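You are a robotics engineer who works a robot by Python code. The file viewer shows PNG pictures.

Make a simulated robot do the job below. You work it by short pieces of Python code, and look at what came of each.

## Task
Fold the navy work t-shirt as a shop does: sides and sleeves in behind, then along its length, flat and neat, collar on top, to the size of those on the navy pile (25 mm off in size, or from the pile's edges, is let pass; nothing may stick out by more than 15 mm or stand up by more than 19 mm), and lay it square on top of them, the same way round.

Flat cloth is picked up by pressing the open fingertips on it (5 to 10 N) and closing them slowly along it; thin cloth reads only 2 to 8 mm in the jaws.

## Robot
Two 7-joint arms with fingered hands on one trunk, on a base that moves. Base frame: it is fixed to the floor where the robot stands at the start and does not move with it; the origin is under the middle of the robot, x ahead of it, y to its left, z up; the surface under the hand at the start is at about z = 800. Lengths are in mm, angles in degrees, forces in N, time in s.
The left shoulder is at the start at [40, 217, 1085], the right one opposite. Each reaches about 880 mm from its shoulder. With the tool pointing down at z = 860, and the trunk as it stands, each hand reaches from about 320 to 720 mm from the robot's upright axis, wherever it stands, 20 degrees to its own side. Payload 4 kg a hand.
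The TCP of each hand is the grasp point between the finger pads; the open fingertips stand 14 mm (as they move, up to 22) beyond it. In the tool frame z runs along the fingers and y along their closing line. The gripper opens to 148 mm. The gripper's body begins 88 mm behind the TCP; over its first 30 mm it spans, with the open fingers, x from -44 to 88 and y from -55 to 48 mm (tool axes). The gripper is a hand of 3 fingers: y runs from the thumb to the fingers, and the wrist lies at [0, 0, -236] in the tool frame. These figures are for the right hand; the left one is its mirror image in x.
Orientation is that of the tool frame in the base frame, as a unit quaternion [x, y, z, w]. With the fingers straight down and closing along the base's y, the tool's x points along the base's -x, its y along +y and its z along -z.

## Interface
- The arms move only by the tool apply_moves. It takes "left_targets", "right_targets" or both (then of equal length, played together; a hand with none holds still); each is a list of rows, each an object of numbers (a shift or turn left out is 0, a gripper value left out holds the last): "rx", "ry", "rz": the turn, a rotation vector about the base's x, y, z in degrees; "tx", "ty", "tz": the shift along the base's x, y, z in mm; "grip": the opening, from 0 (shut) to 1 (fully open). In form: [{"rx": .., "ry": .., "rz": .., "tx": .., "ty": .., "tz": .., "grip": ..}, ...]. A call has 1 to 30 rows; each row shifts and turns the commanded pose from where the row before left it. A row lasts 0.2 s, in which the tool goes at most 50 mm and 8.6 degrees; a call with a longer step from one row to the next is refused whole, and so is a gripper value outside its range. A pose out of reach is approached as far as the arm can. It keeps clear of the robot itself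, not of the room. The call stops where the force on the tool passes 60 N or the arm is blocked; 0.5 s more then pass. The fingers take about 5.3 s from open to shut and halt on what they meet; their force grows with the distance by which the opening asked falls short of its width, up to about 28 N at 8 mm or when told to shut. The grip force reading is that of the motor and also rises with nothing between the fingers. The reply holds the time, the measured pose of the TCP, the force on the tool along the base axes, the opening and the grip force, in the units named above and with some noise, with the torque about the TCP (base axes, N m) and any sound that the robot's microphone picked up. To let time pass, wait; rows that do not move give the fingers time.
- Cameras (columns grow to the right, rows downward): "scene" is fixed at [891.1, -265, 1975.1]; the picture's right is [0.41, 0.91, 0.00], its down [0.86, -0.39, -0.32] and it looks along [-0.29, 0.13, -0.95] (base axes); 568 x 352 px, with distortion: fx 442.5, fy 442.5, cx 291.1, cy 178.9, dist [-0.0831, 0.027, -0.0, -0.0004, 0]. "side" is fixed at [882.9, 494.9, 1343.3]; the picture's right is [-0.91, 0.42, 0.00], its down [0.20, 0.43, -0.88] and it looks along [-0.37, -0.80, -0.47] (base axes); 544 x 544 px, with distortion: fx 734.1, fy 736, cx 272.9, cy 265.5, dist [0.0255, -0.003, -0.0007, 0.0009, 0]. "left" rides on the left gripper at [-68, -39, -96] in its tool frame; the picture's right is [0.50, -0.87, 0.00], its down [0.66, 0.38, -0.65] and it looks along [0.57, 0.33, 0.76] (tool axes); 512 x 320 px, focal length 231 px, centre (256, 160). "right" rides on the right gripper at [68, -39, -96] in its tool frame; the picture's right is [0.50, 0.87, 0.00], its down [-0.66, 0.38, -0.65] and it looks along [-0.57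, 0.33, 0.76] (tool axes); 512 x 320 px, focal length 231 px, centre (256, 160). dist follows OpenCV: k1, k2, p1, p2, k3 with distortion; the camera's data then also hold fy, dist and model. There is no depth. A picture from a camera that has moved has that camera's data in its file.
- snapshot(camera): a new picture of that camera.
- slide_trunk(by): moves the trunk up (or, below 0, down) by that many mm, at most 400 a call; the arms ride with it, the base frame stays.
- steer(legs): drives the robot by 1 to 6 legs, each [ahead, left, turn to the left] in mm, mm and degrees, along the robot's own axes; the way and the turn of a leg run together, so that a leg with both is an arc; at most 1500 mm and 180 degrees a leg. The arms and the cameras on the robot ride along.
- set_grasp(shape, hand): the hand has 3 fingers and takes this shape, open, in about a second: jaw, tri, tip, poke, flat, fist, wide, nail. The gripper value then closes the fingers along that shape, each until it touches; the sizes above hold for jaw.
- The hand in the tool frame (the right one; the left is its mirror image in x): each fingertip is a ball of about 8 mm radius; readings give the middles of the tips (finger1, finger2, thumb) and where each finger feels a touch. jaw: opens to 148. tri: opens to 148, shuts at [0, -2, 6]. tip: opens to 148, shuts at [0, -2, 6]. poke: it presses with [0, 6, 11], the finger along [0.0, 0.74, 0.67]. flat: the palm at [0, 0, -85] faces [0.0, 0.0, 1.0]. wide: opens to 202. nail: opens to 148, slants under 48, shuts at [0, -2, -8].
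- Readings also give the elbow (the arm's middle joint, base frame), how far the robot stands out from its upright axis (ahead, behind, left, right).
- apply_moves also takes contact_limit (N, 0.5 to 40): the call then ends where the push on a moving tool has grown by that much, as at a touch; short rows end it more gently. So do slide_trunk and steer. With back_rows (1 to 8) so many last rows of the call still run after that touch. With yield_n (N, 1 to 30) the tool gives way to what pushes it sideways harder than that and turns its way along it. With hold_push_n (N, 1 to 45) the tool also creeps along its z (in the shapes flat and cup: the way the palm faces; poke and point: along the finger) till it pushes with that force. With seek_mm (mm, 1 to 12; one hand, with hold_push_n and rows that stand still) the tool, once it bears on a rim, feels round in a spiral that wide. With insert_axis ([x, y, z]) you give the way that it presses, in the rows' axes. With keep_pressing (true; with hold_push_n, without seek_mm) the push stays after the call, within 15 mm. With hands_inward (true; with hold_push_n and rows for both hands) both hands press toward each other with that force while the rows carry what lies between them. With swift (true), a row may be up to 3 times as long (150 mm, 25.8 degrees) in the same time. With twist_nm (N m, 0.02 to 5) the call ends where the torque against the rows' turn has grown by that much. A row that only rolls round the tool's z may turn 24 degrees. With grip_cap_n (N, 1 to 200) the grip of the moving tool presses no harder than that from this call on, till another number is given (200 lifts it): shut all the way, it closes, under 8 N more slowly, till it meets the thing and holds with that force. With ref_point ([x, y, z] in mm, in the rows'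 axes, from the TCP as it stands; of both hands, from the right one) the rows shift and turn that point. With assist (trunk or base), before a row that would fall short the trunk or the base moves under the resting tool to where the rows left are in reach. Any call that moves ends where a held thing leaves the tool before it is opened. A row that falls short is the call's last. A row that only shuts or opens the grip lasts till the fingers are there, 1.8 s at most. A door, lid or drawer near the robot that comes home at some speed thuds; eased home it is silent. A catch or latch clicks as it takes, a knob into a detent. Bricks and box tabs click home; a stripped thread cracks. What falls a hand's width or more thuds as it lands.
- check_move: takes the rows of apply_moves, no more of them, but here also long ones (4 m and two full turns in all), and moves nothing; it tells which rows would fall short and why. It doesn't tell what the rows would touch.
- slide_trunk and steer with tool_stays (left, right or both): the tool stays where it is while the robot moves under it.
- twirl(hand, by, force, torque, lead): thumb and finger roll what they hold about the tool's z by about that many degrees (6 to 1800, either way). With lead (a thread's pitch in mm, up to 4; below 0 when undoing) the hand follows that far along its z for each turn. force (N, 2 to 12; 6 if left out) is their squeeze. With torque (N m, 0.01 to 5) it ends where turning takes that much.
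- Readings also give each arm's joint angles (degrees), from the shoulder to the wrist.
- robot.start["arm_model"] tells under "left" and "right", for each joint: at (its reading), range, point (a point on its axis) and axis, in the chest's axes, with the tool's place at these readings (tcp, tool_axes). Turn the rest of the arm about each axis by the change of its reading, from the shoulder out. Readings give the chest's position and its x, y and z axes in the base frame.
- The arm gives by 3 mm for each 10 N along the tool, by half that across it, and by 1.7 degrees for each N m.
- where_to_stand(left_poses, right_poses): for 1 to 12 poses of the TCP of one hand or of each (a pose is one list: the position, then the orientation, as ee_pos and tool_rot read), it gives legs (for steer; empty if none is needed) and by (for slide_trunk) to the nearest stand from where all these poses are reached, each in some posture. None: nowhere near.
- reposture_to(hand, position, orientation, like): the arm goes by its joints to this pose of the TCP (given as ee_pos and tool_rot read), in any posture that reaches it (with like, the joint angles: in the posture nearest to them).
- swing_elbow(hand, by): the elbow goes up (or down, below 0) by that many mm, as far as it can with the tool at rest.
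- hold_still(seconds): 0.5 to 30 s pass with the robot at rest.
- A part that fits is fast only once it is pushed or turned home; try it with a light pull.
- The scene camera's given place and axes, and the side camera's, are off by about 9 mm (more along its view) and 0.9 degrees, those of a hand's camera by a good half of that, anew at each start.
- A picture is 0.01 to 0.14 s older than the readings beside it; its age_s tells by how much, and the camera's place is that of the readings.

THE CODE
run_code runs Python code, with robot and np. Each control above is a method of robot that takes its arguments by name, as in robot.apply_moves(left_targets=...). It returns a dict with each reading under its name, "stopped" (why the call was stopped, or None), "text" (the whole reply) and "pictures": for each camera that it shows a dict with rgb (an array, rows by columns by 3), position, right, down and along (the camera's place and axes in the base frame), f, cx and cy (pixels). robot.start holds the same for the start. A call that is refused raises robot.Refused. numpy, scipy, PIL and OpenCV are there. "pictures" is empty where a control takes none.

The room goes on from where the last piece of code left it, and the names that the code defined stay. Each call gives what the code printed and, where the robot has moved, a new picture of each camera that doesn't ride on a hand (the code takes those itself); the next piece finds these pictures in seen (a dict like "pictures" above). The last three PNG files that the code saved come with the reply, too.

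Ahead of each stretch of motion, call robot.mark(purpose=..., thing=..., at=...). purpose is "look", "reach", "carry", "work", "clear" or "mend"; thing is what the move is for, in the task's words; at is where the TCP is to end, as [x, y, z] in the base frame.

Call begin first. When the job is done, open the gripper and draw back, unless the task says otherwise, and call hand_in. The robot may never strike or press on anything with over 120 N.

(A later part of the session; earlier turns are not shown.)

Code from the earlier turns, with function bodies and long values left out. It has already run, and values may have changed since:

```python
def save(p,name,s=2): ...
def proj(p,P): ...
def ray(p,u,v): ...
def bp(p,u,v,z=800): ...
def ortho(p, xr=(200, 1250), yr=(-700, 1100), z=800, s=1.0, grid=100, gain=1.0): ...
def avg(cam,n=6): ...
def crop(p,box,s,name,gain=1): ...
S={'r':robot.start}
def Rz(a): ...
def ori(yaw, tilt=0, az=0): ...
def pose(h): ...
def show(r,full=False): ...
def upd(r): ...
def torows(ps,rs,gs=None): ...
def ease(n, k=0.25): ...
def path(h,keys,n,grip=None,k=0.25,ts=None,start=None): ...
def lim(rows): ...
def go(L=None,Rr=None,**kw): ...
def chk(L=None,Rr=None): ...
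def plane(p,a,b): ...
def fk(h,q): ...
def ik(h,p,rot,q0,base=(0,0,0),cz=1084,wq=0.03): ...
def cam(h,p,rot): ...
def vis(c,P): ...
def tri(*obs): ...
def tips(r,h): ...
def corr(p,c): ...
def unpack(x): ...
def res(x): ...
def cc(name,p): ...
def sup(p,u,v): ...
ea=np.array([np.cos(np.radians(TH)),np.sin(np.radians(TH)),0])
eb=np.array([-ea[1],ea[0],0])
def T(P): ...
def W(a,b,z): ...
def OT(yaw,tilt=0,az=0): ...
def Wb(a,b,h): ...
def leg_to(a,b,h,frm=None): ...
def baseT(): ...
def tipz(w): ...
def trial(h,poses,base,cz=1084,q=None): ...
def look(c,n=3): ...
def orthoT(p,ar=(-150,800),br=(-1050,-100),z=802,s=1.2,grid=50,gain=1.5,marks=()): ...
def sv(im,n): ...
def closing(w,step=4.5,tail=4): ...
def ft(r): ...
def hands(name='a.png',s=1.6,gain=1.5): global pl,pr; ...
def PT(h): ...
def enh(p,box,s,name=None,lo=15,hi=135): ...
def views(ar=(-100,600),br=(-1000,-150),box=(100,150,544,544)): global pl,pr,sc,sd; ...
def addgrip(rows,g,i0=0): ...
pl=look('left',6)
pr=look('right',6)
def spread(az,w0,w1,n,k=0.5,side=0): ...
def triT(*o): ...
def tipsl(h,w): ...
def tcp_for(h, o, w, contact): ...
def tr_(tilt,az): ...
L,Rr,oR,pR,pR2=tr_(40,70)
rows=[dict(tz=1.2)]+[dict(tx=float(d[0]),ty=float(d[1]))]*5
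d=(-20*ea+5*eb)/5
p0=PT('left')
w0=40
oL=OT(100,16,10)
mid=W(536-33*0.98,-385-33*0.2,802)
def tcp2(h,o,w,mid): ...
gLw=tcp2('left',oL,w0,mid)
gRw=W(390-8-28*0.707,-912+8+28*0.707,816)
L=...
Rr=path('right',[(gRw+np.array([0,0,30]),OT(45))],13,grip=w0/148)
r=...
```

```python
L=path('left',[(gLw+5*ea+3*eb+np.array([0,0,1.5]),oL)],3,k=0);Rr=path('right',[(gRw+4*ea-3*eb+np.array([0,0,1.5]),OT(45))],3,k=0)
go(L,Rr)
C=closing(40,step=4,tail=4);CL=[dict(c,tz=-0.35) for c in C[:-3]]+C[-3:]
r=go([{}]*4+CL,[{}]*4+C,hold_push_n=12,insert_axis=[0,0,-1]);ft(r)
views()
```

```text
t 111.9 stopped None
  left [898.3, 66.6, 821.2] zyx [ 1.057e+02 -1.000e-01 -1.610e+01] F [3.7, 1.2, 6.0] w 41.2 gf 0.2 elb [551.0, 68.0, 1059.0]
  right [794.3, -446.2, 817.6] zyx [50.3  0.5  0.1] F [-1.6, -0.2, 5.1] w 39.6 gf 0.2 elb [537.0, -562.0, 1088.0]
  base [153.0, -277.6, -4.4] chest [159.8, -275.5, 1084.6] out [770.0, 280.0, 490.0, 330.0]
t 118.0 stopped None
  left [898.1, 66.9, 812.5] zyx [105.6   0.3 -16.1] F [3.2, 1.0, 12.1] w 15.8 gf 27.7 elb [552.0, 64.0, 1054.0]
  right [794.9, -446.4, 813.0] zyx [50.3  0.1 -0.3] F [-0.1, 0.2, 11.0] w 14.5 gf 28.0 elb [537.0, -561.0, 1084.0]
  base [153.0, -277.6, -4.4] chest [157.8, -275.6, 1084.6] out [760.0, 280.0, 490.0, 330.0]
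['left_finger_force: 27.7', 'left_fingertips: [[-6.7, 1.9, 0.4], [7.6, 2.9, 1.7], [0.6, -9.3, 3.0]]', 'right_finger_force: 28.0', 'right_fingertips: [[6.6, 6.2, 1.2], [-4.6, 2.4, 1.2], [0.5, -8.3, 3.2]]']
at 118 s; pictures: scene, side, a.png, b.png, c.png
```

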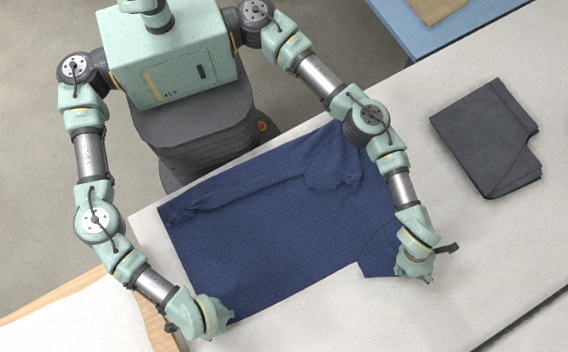

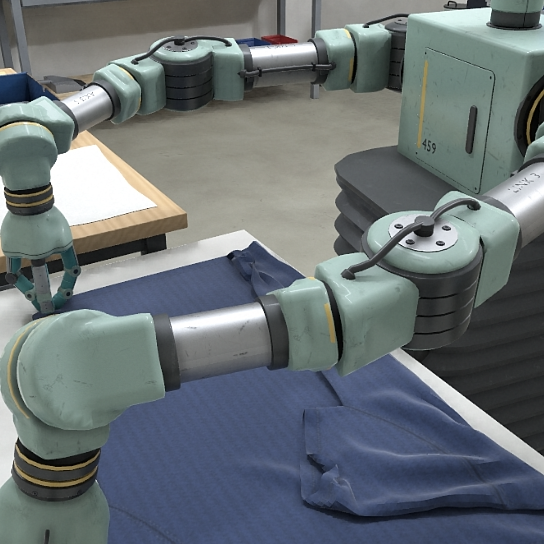

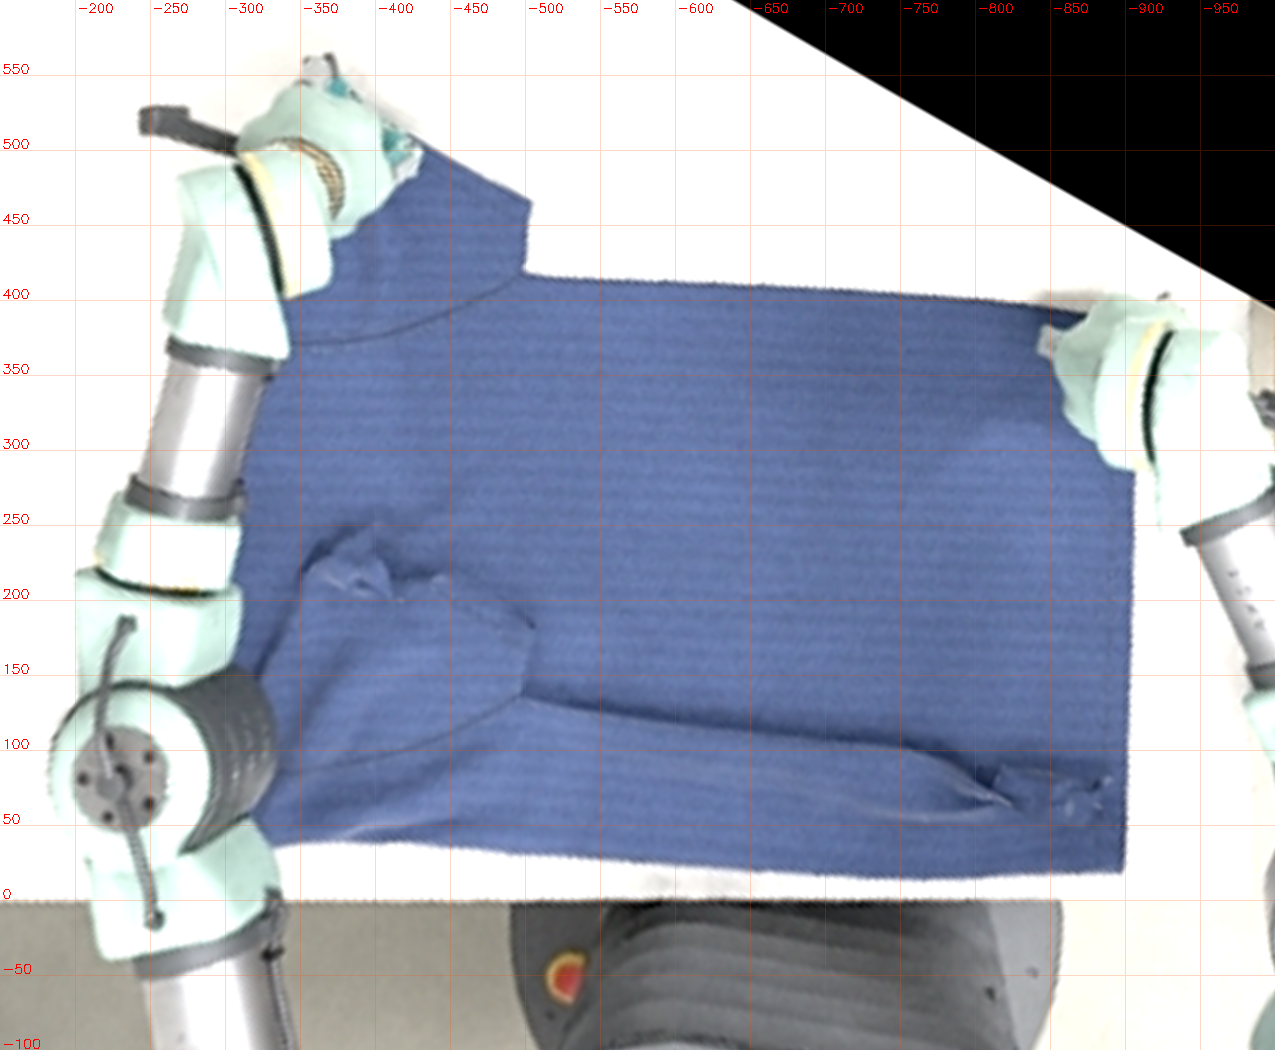

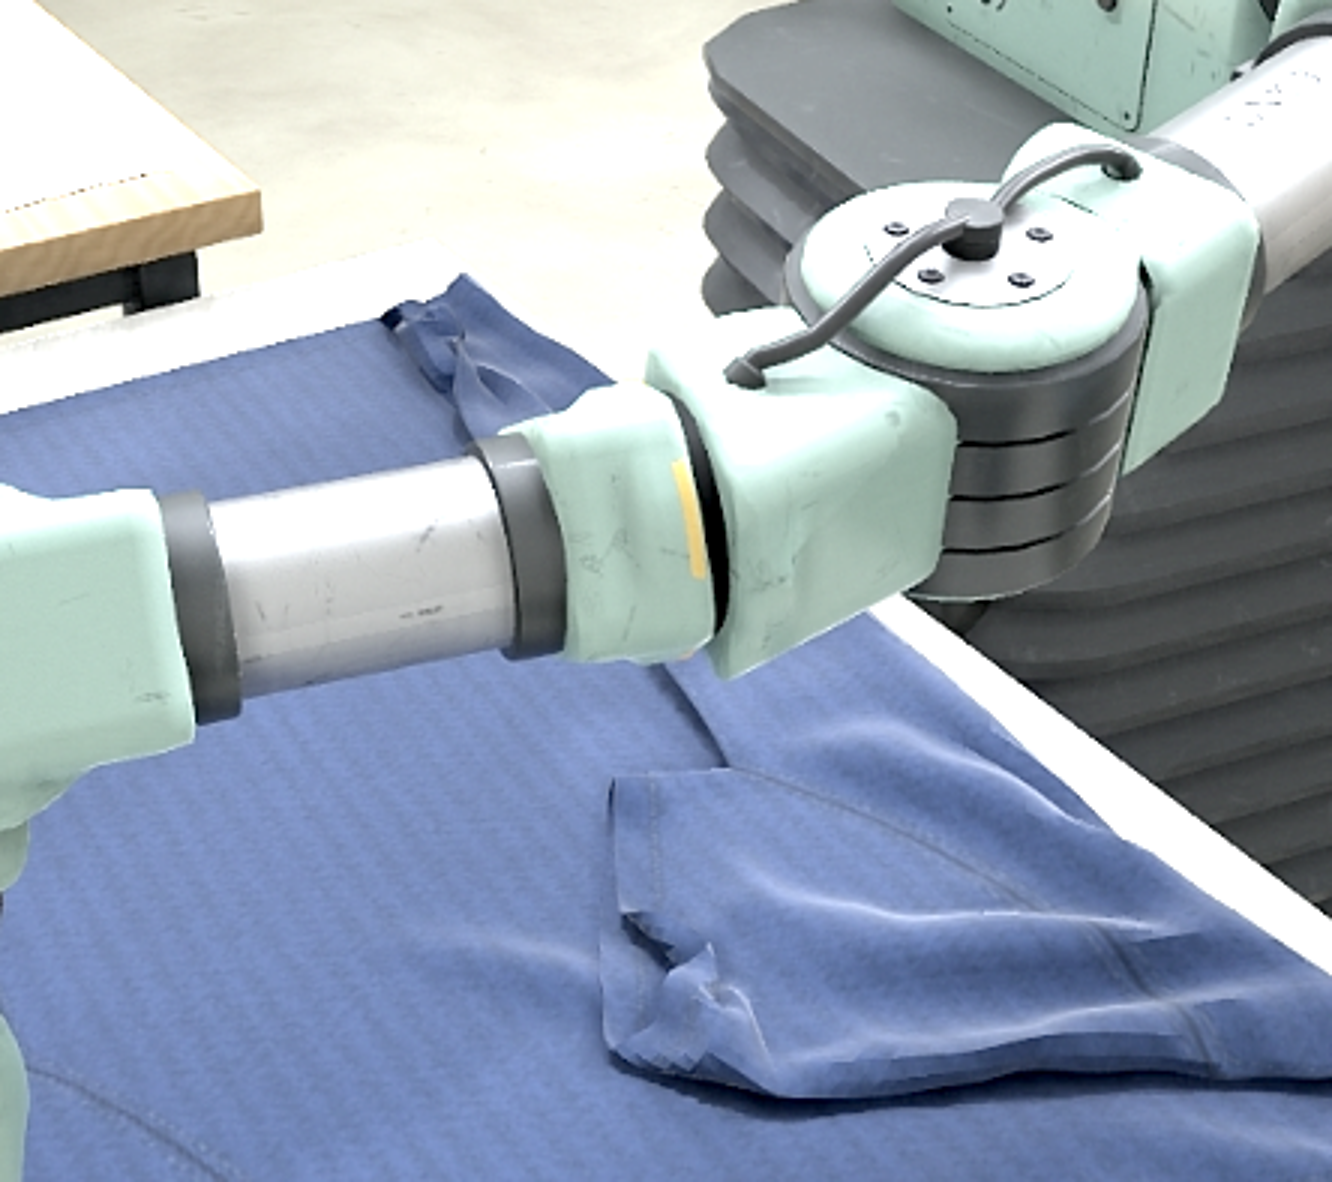

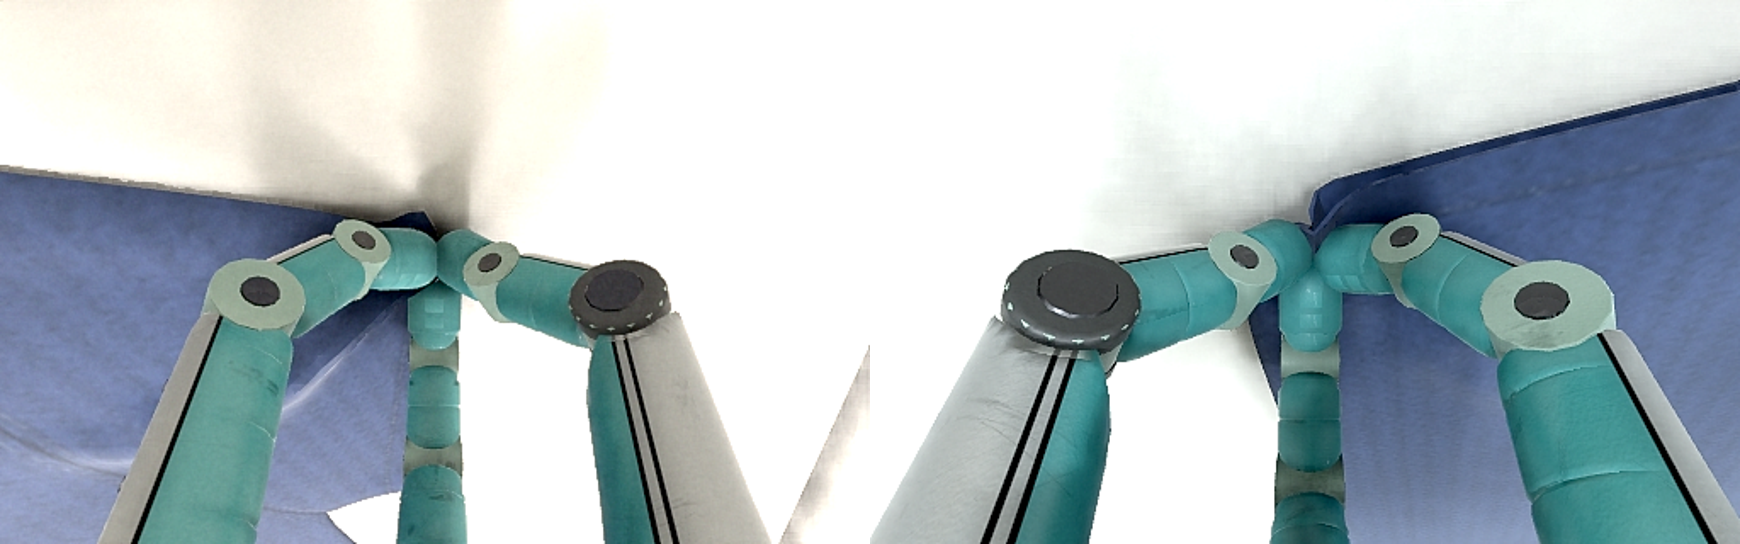

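```python
print(PT('left'),PT('right'))
robot.mark(purpose='work',thing='navy work t-shirt (fold the far side in)',at=[float(v) for v in W(100,-385,835)])
p0=PT('left');q0=PT('right')
L=path('left',[(W(p0[0]-6,p0[1],830),oL),(W(p0[0]-35,p0[1],852),OT(100,24,8))],5)
Rr=path('right',[(W(q0[0]-2,q0[1]+1,826),OT(45))],5)
r=go(L,Rr);ft(r);views()
```

```text
[ 519.94685478 -386.41678379  812.5       ] [ 367.38948941 -887.26943705  813.        ]
t 120.8 stopped None
  left [863.6, 63.4, 847.9] zyx [105.4   0.8 -23.9] F [3.2, 1.2, 5.6] w 15.8 gf 28.1 elb [507.0, 149.0, 1062.0]
  right [792.0, -445.3, 821.2] zyx [50.8  0.   0.3] F [-1.4, -0.2, 2.8] w 12.9 gf 27.9 elb [536.0, -567.0, 1090.0]
  base [153.0, -277.6, -4.4] chest [159.4, -275.3, 1084.6] out [720.0, 280.0, 520.0, 330.0]
['left_finger_force: 28.1', 'left_fingertips: [[-6.7, 1.9, 0.4], [7.6, 2.9, 1.7], [0.6, -9.3, 3.0]]', 'right_finger_force: 27.9', 'right_fingertips: [[1.6, 7.6, 0.6], [-3.7, -0.3, -0.4], [-0.3, -9.3, 2.5]]']
at 121 s; pictures: scene, side, a.png, b.png, c.png
```

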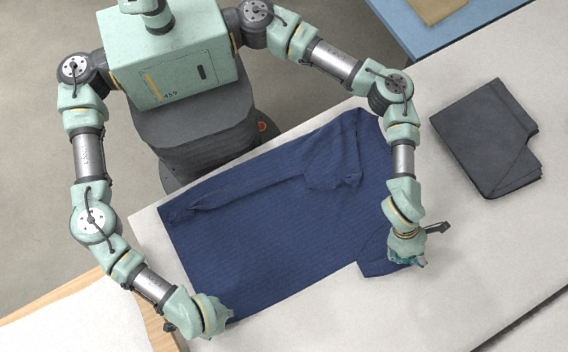

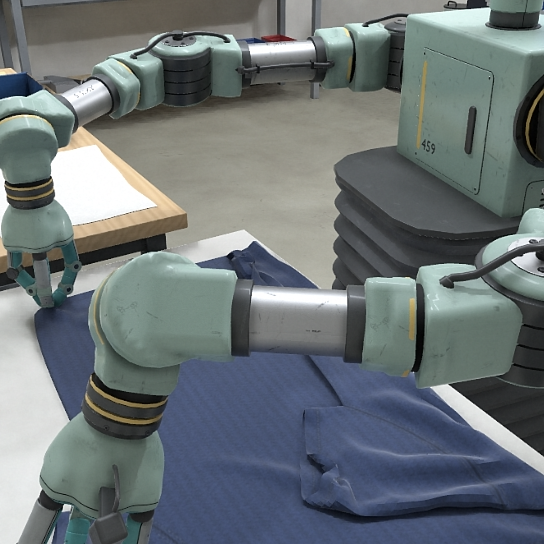

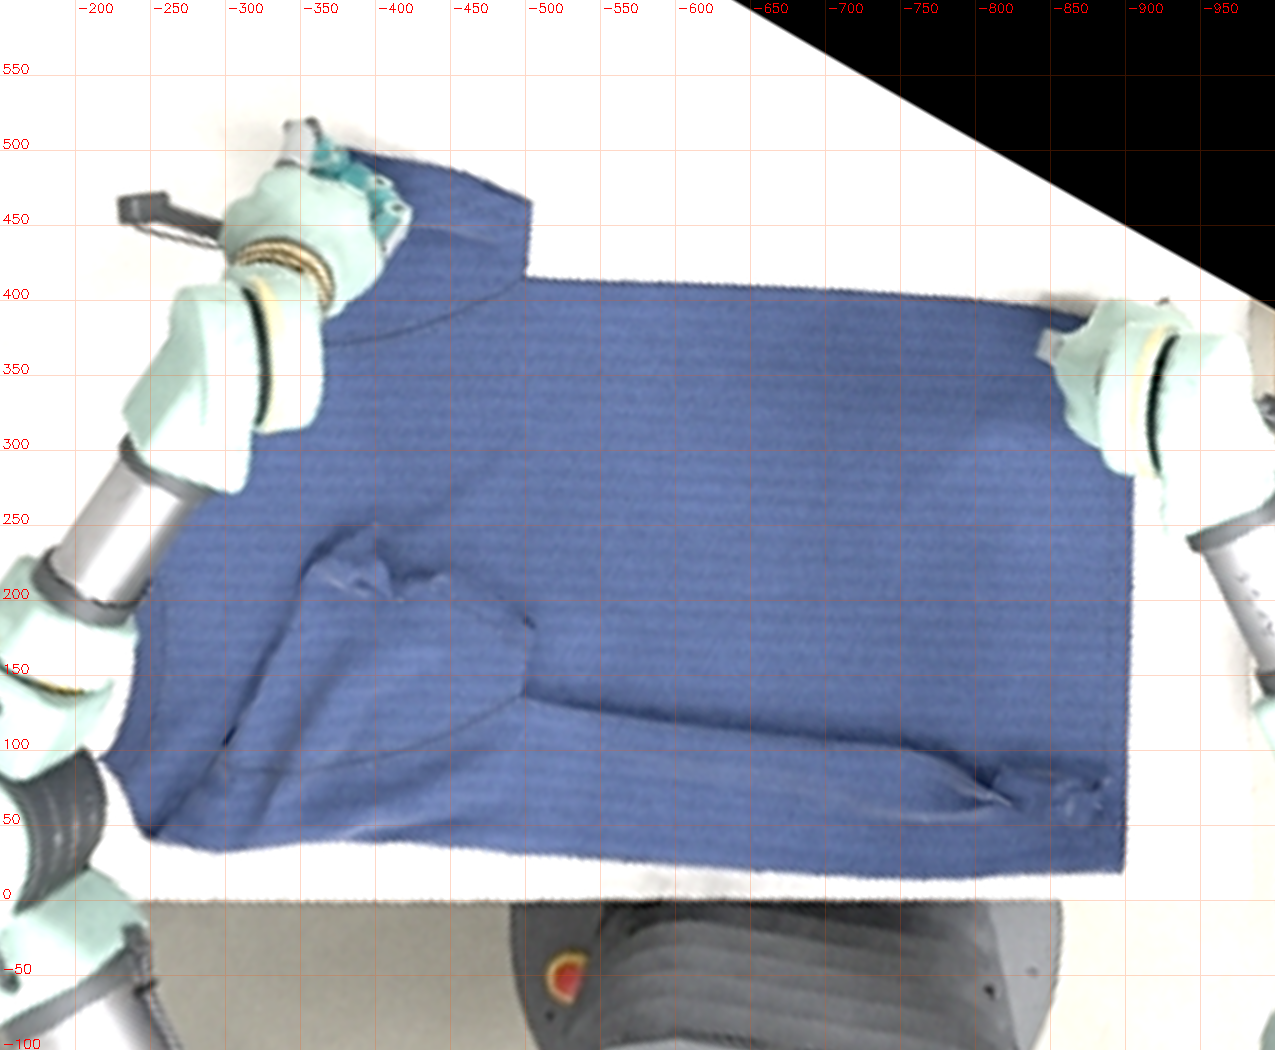

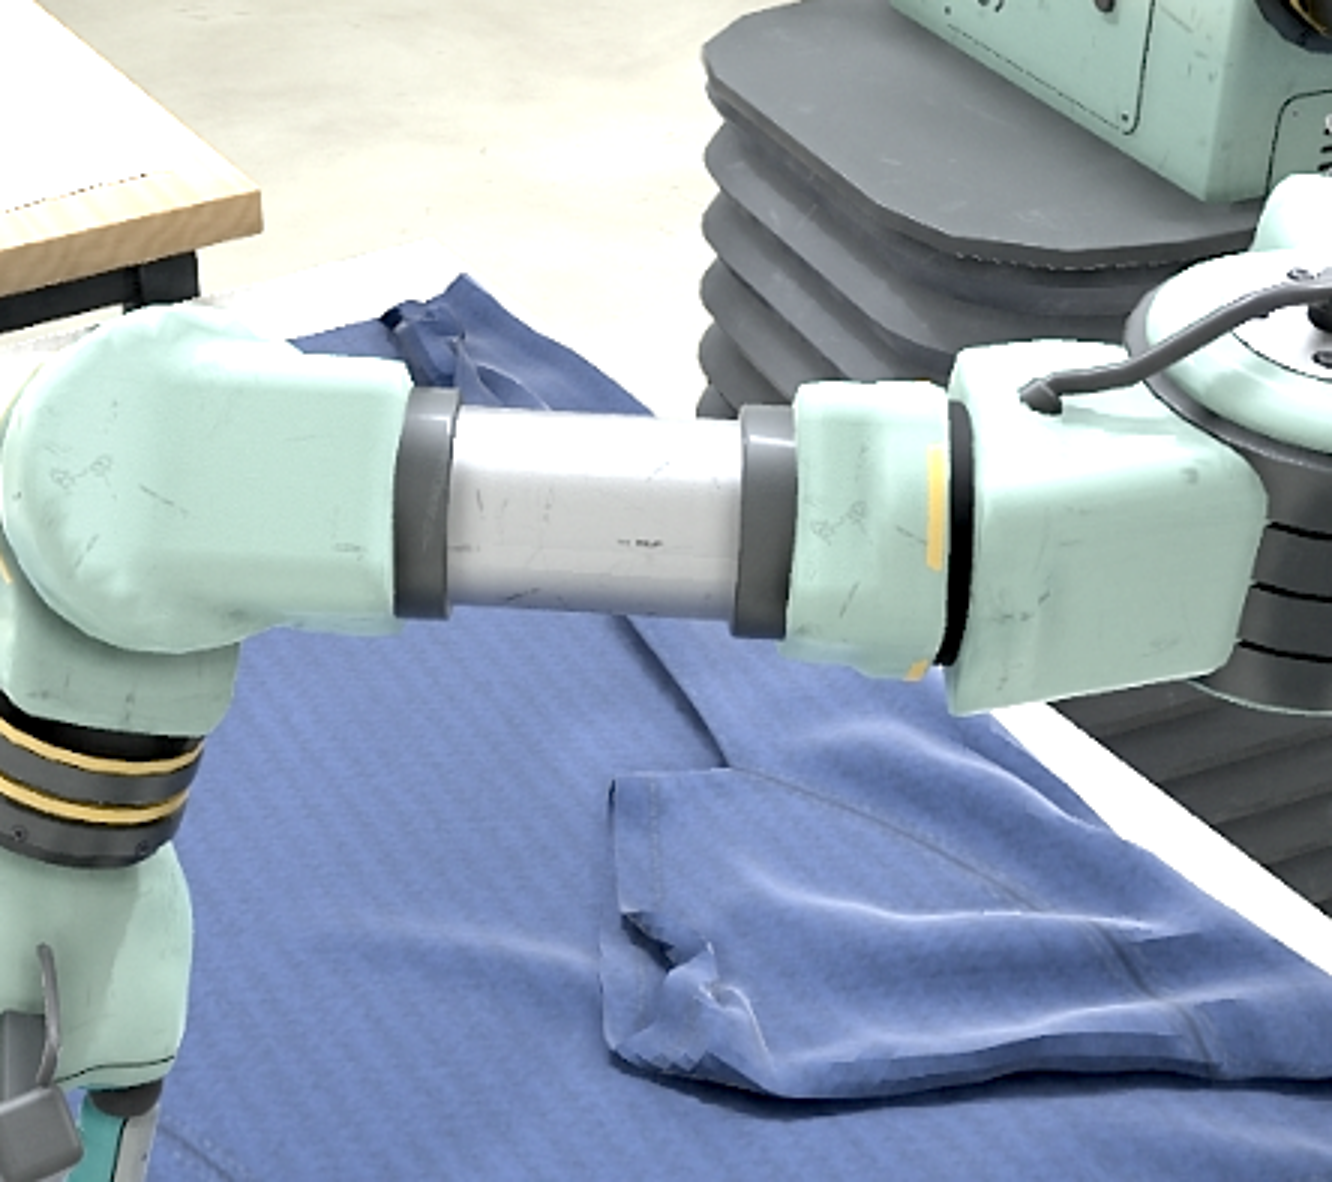

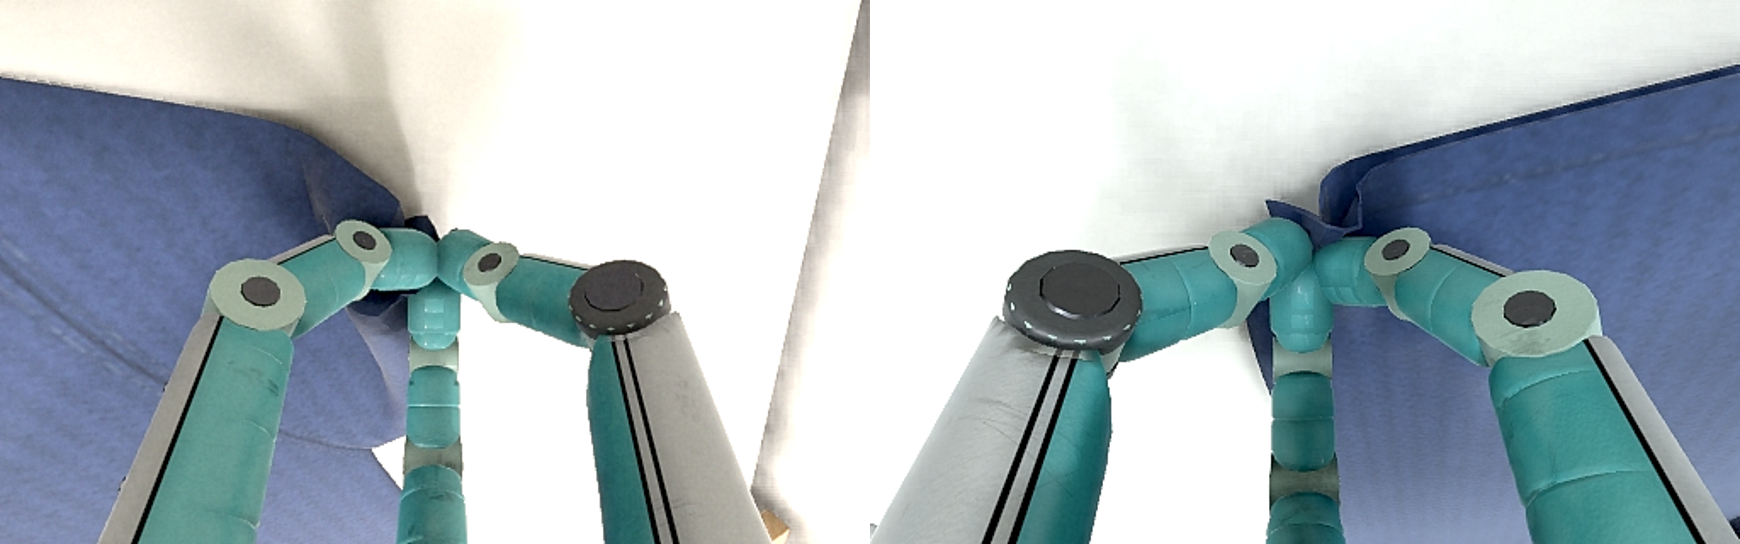

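```python
enh(pr,(190,60,380,240),6,'a.png',lo=20,hi=170)
tr=T(tips(S['r'],'right'))
sv(orthoT(pr,(300,430),(-950,-820),z=804,s=7,grid=10,marks=tr),'b.png')
```

```text
at 121 s; pictures: a.png, b.png
```

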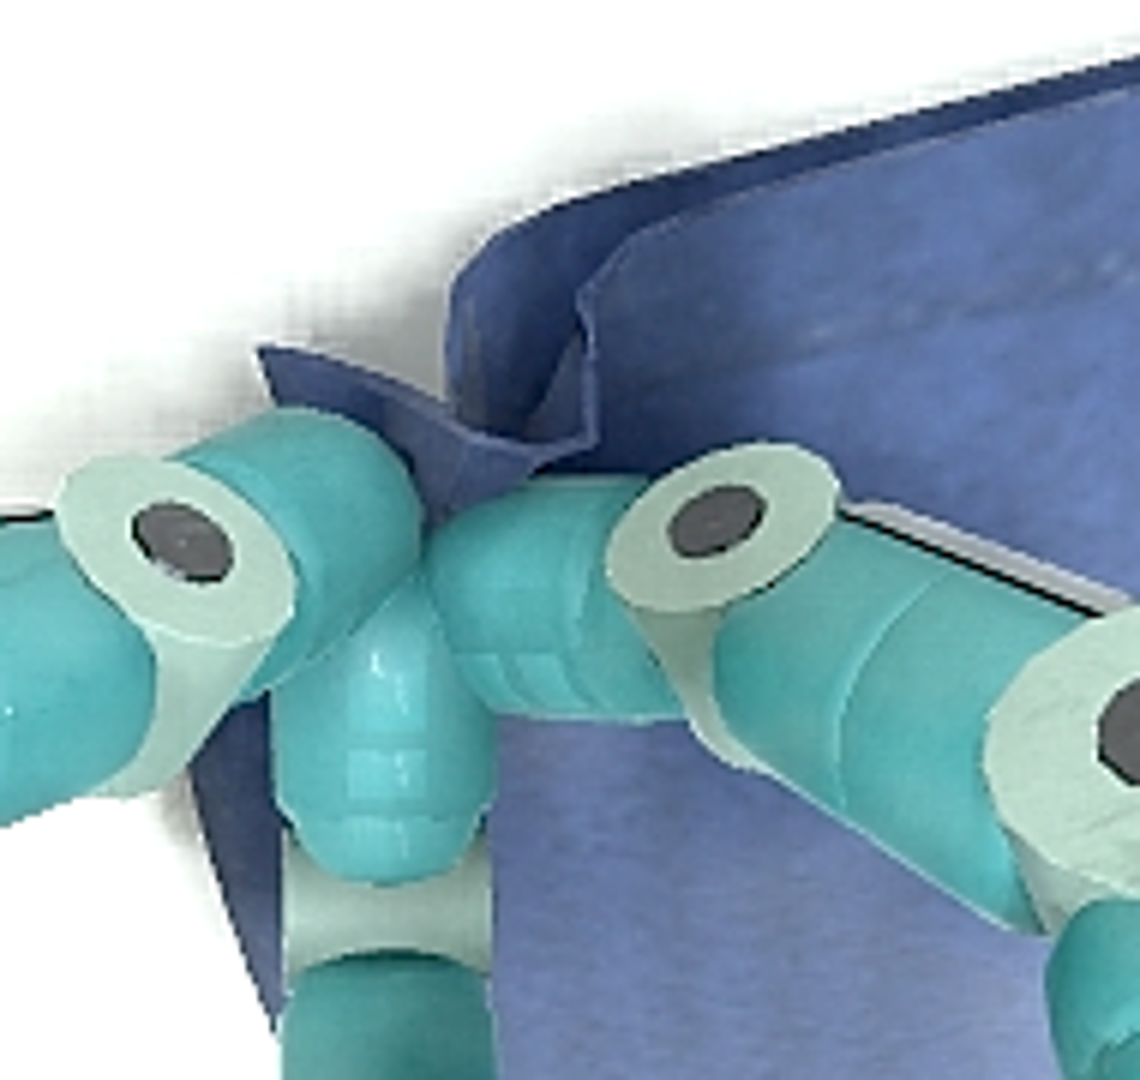

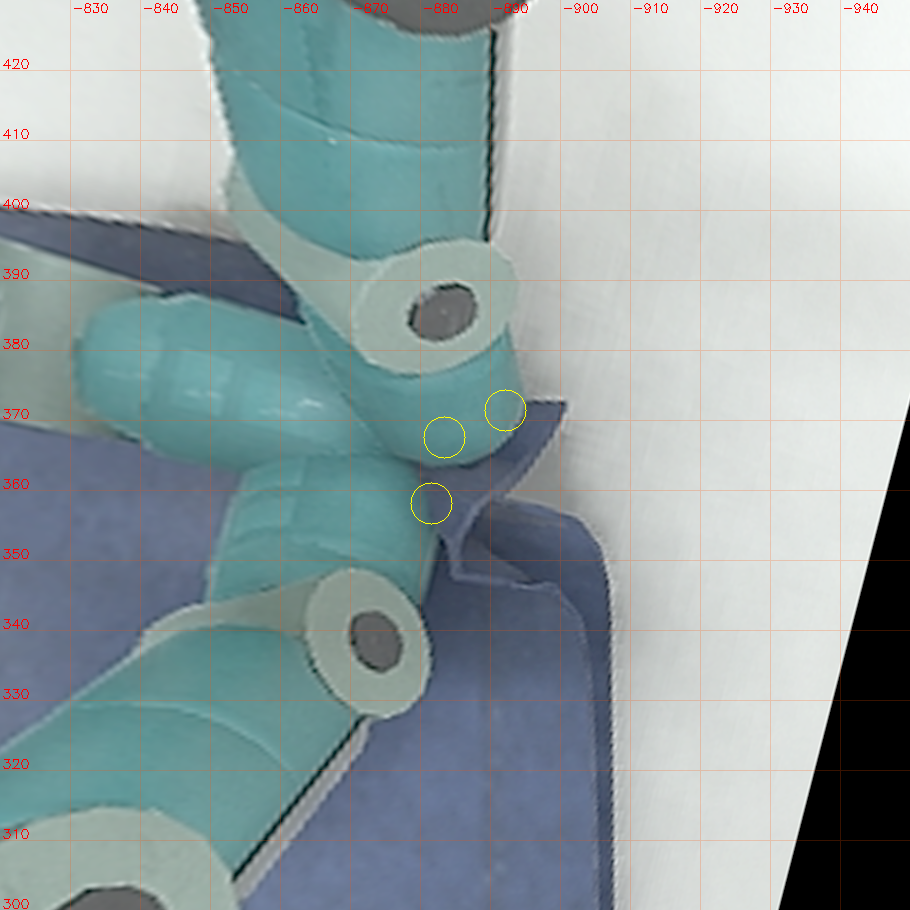

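```python
robot.mark(purpose='mend',thing='navy work t-shirt (far hem corner slipped out)',at=[float(v) for v in W(358,-878,816)])
rows=path('right',[(W(358,-878,828),OT(45))],6,grip=36/148,k=0)
r=go(None,rows)
go(None,[dict(tz=-6),dict(tz=-4)])
C=closing(36,step=4,tail=4)
r=go(None,[{}]*3+C,hold_push_n=11.5);ft(r)
r=go(None,[dict(tz=6),dict(tz=6),dict(tz=5,tx=-3)]);ft(r)
hands('c.png',gain=1.2)
```

```text
t 122.5 stopped None
  left [863.5, 63.8, 848.1] zyx [105.4   0.8 -23.9] F [3.3, 1.5, 5.8] w 15.8 gf 27.2 elb [507.0, 149.0, 1062.0]
  right [785.0, -438.7, 827.7] zyx [50.3 -0.   0.1] F [-1.6, -1.0, 3.1] w 35.6 gf 0.1 elb [535.0, -572.0, 1095.0]
  base [153.0, -277.6, -4.4] chest [159.4, -275.3, 1084.6] out [720.0, 280.0, 520.0, 340.0]
t 123.3 stopped None
  left [863.6, 63.7, 848.0] zyx [105.4   0.8 -23.9] F [3.2, 1.6, 5.9] w 15.8 gf 28.2 elb [507.0, 149.0, 1062.0]
  right [784.8, -438.3, 818.3] zyx [50.3  0.2  0.2] F [-1.6, -0.1, 3.4] w 35.6 gf 0.0 elb [535.0, -571.0, 1089.0]
  base [153.0, -277.6, -4.4] chest [159.5, -275.3, 1084.6] out [720.0, 280.0, 520.0, 340.0]
t 127.0 stopped None
  left [863.1, 63.8, 848.5] zyx [105.4   0.8 -23.9] F [3.1, 1.6, 6.0] w 15.8 gf 28.4 elb [508.0, 149.0, 1061.9]
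  right [785.5, -438.1, 813.3] zyx [50.3 -0.2 -0.1] F [-0.6, -0.4, 12.2] w 16.8 gf 28.3 elb [535.0, -570.0, 1086.0]
  base [153.0, -277.6, -4.4] chest [158.3, -275.0, 1084.6] out [720.0, 280.0, 520.0, 340.0]
['left_finger_force: 28.4', 'left_fingertips: [[-6.7, 1.9, 0.4], [7.6, 2.9, 1.7], [0.6, -9.3, 3.0]]', 'right_finger_force: 28.3', 'right_fingertips: [[6.9, 4.5, 2.4], [-7.9, 4.5, 1.7], [0.3, -9.0, 1.6]]']
t 128.9 stopped None
  left [863.5, 63.7, 848.1] zyx [105.4   0.8 -23.9] F [3.1, 1.6, 6.1] w 15.8 gf 28.1 elb [507.0, 149.0, 1062.0]
  right [782.6, -438.8, 826.0] zyx [50.3  0.   0.3] F [-1.2, -0.3, 2.5] w 16.5 gf 28.5 elb [534.0, -575.0, 1095.0]
  base [153.0, -277.6, -4.4] chest [159.4, -275.3, 1084.6] out [720.0, 280.0, 520.0, 340.0]
['left_finger_force: 28.1', 'left_fingertips: [[-6.7, 1.9, 0.4], [7.6, 2.9, 1.7], [0.6, -9.3, 3.0]]', 'right_finger_force: 28.5', 'right_fingertips: [[7.1, 4.6, 1.5], [-7.9, 4.5, 1.7], [0.3, -9.0, 1.6]]']
at 129 s; pictures: scene, side, c.png
```

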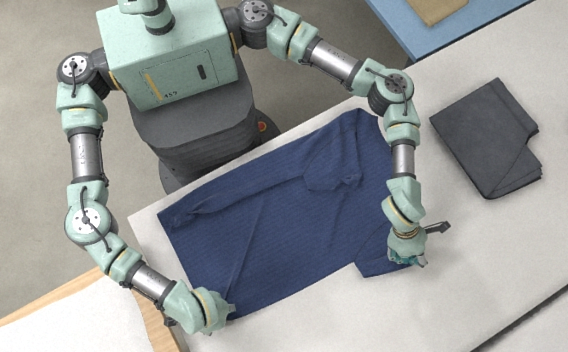

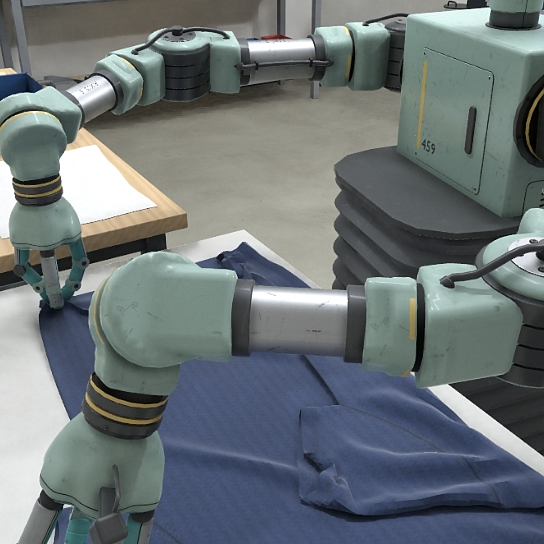

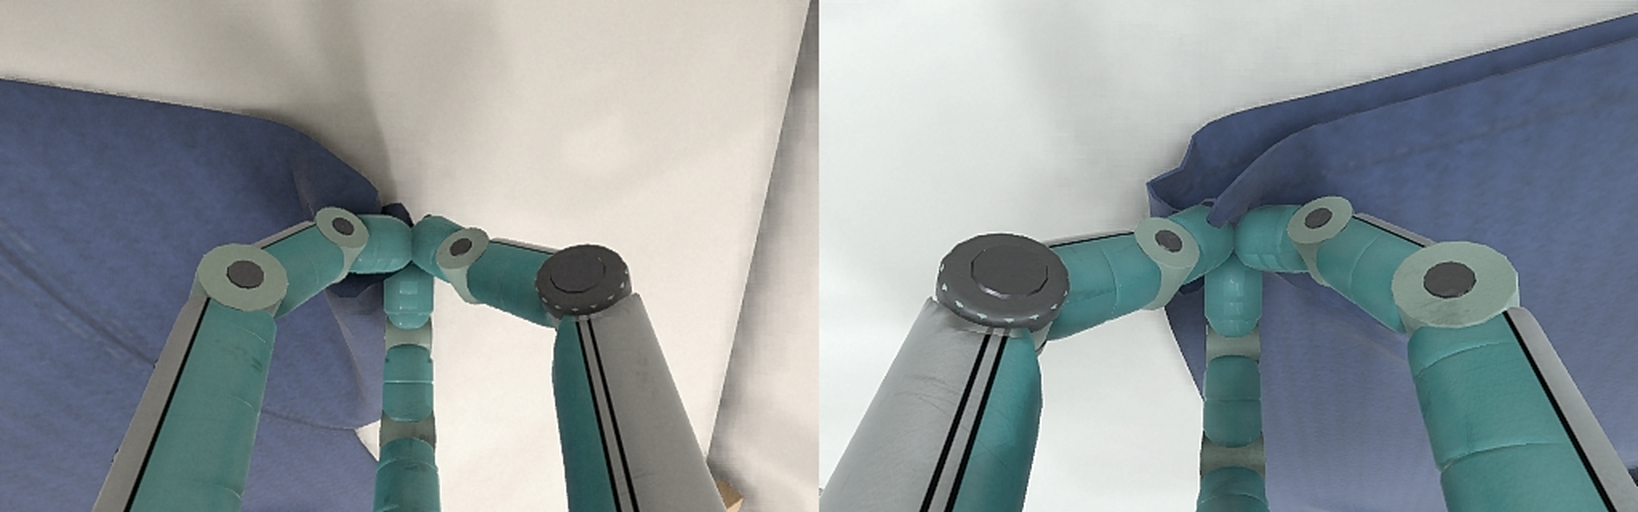

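```python
views();print(PT('left'),PT('right'))
```

```text
[ 485.19963383 -386.24175331  848.1       ] [ 355.8856343  -878.51093732  826.        ]
at 129 s; pictures: a.png, b.png, c.png
```

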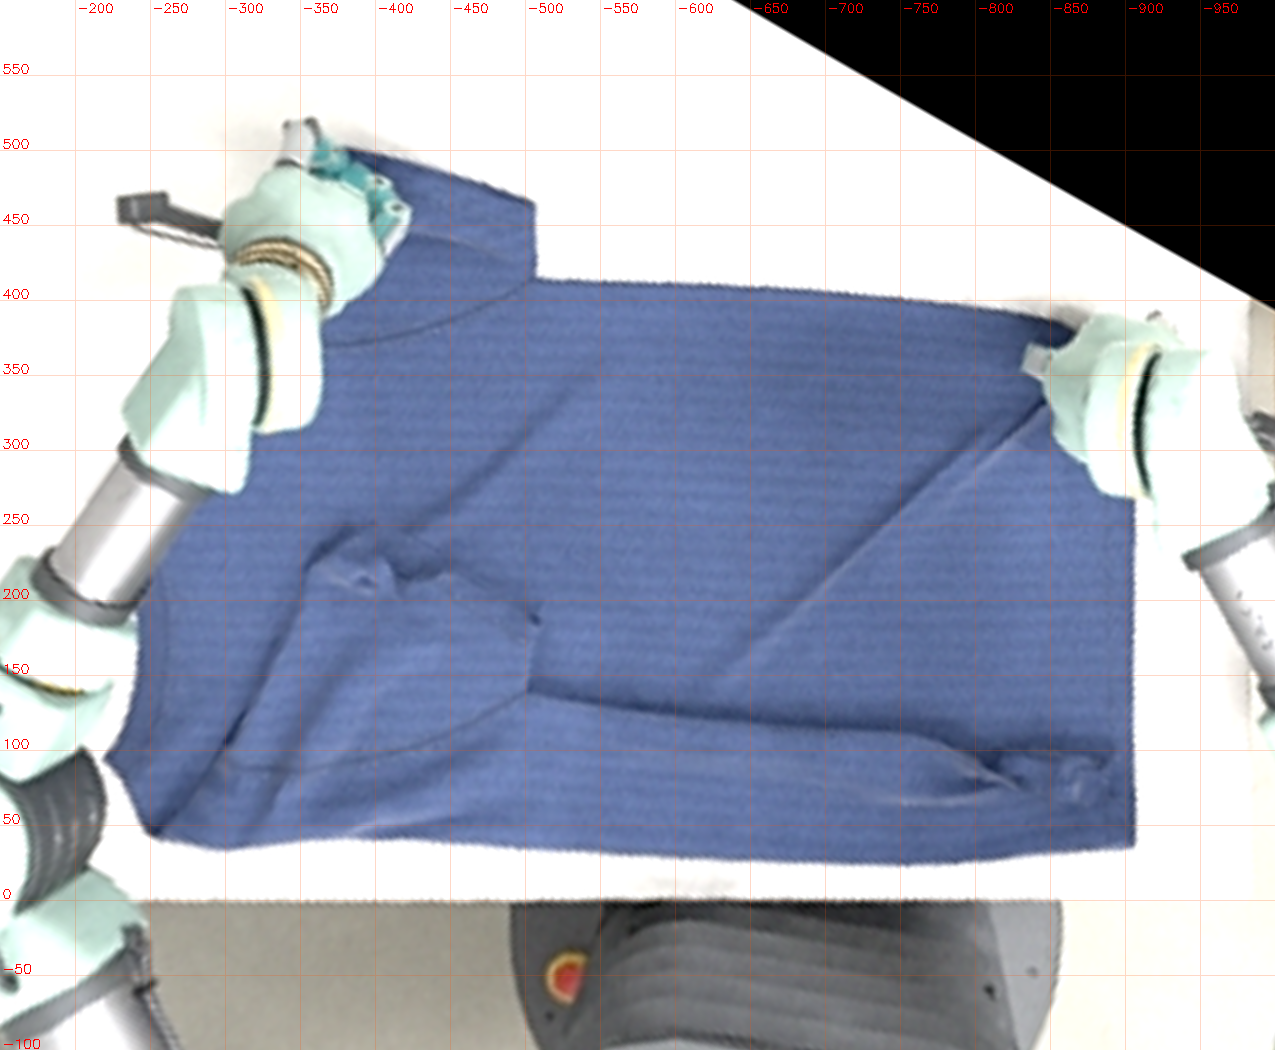

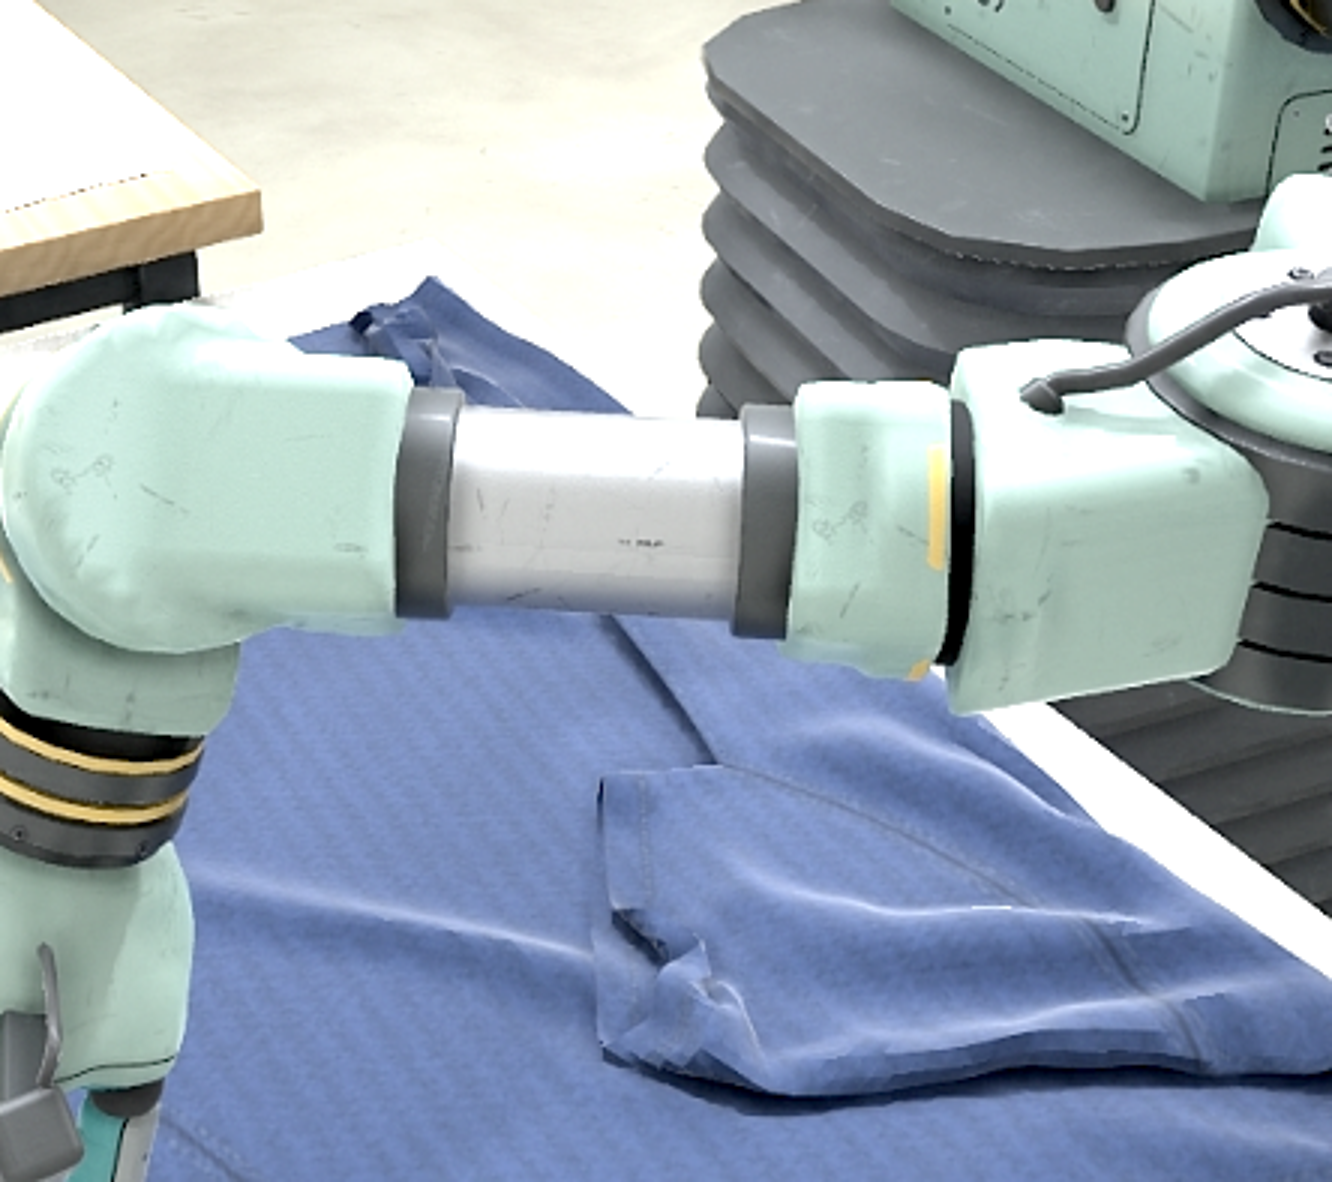

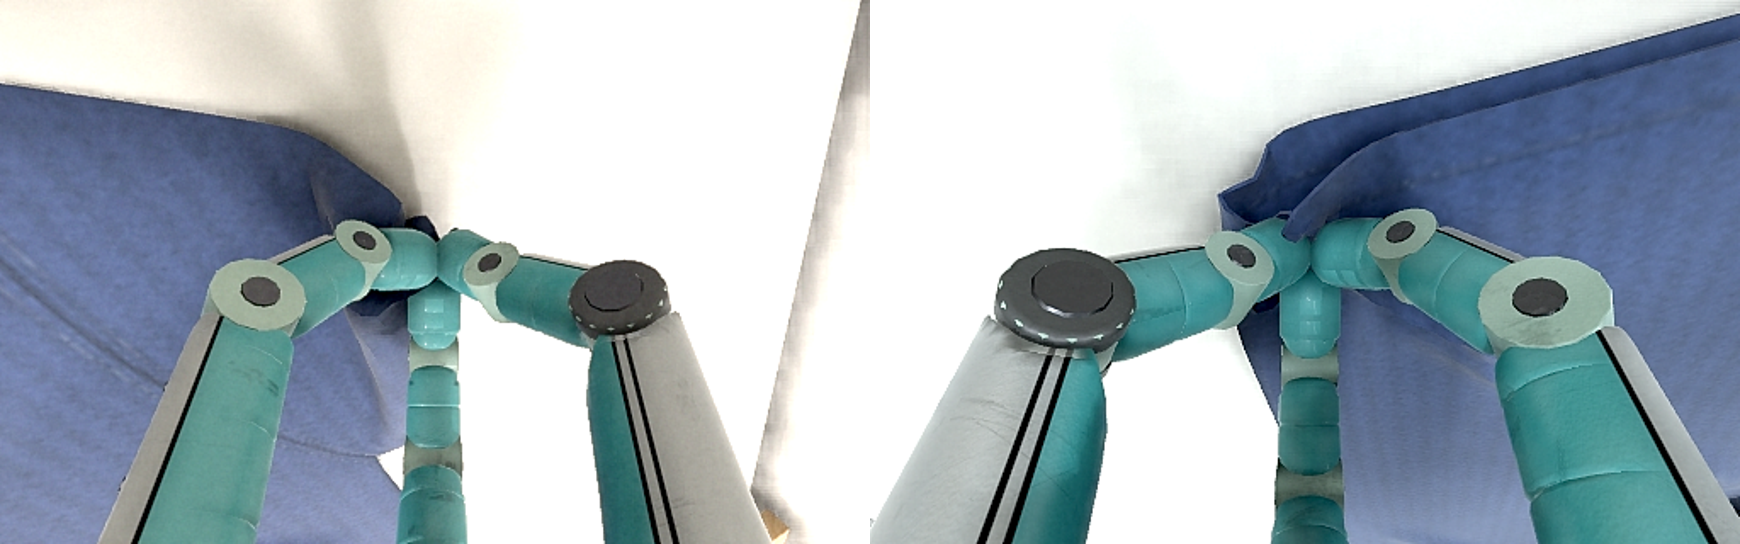

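```python
robot.mark(purpose='work',thing='navy work t-shirt (fold the far side in)',at=[float(v) for v in W(115,-385,830)])
L=path('left',[(W(440,-386,858),OT(98,28,6)),(W(255,-387,858),OT(93,38,2))],14,ts=[0,0.2,1],k=0.2)
Rr=[{}]*6+path('right',[(W(338,-872,845),OT(50,25,0))],8)
r=chk(L,Rr)
if 'fall short' not in r['text']:
    r=go(L,Rr);views()
```

```text
every row is in reach
left fingertips at the last pose, as now bent (base frame): [[632.0, 47.0, 856.0], [634.0, 33.0, 855.0], [643.0, 42.0, 861.0]]
right fingertips at the last pose, as now bent (base frame): [[758.0, -437.0, 840.0], [765.0, -425.0, 844.0], [771.0, -439.0, 846.0]]
t 132.3 stopped None
  left [633.8, 40.8, 858.0] zyx [ 98.5   0.6 -37.8] F [1.8, 2.1, 6.1] w 15.8 gf 28.4 elb [362.0, 270.0, 1067.0]
  right [763.6, -433.7, 845.4] zyx [ 58.3 -15.4 -19.7] F [-2.1, -0.6, 3.1] w 15.8 gf 27.8 elb [499.0, -669.0, 1095.0]
  base [153.0, -277.6, -4.4] chest [158.0, -275.2, 1085.4] out [660.0, 280.0, 620.0, 430.0]
at 134 s; pictures: scene, side, a.png, b.png, c.png
```

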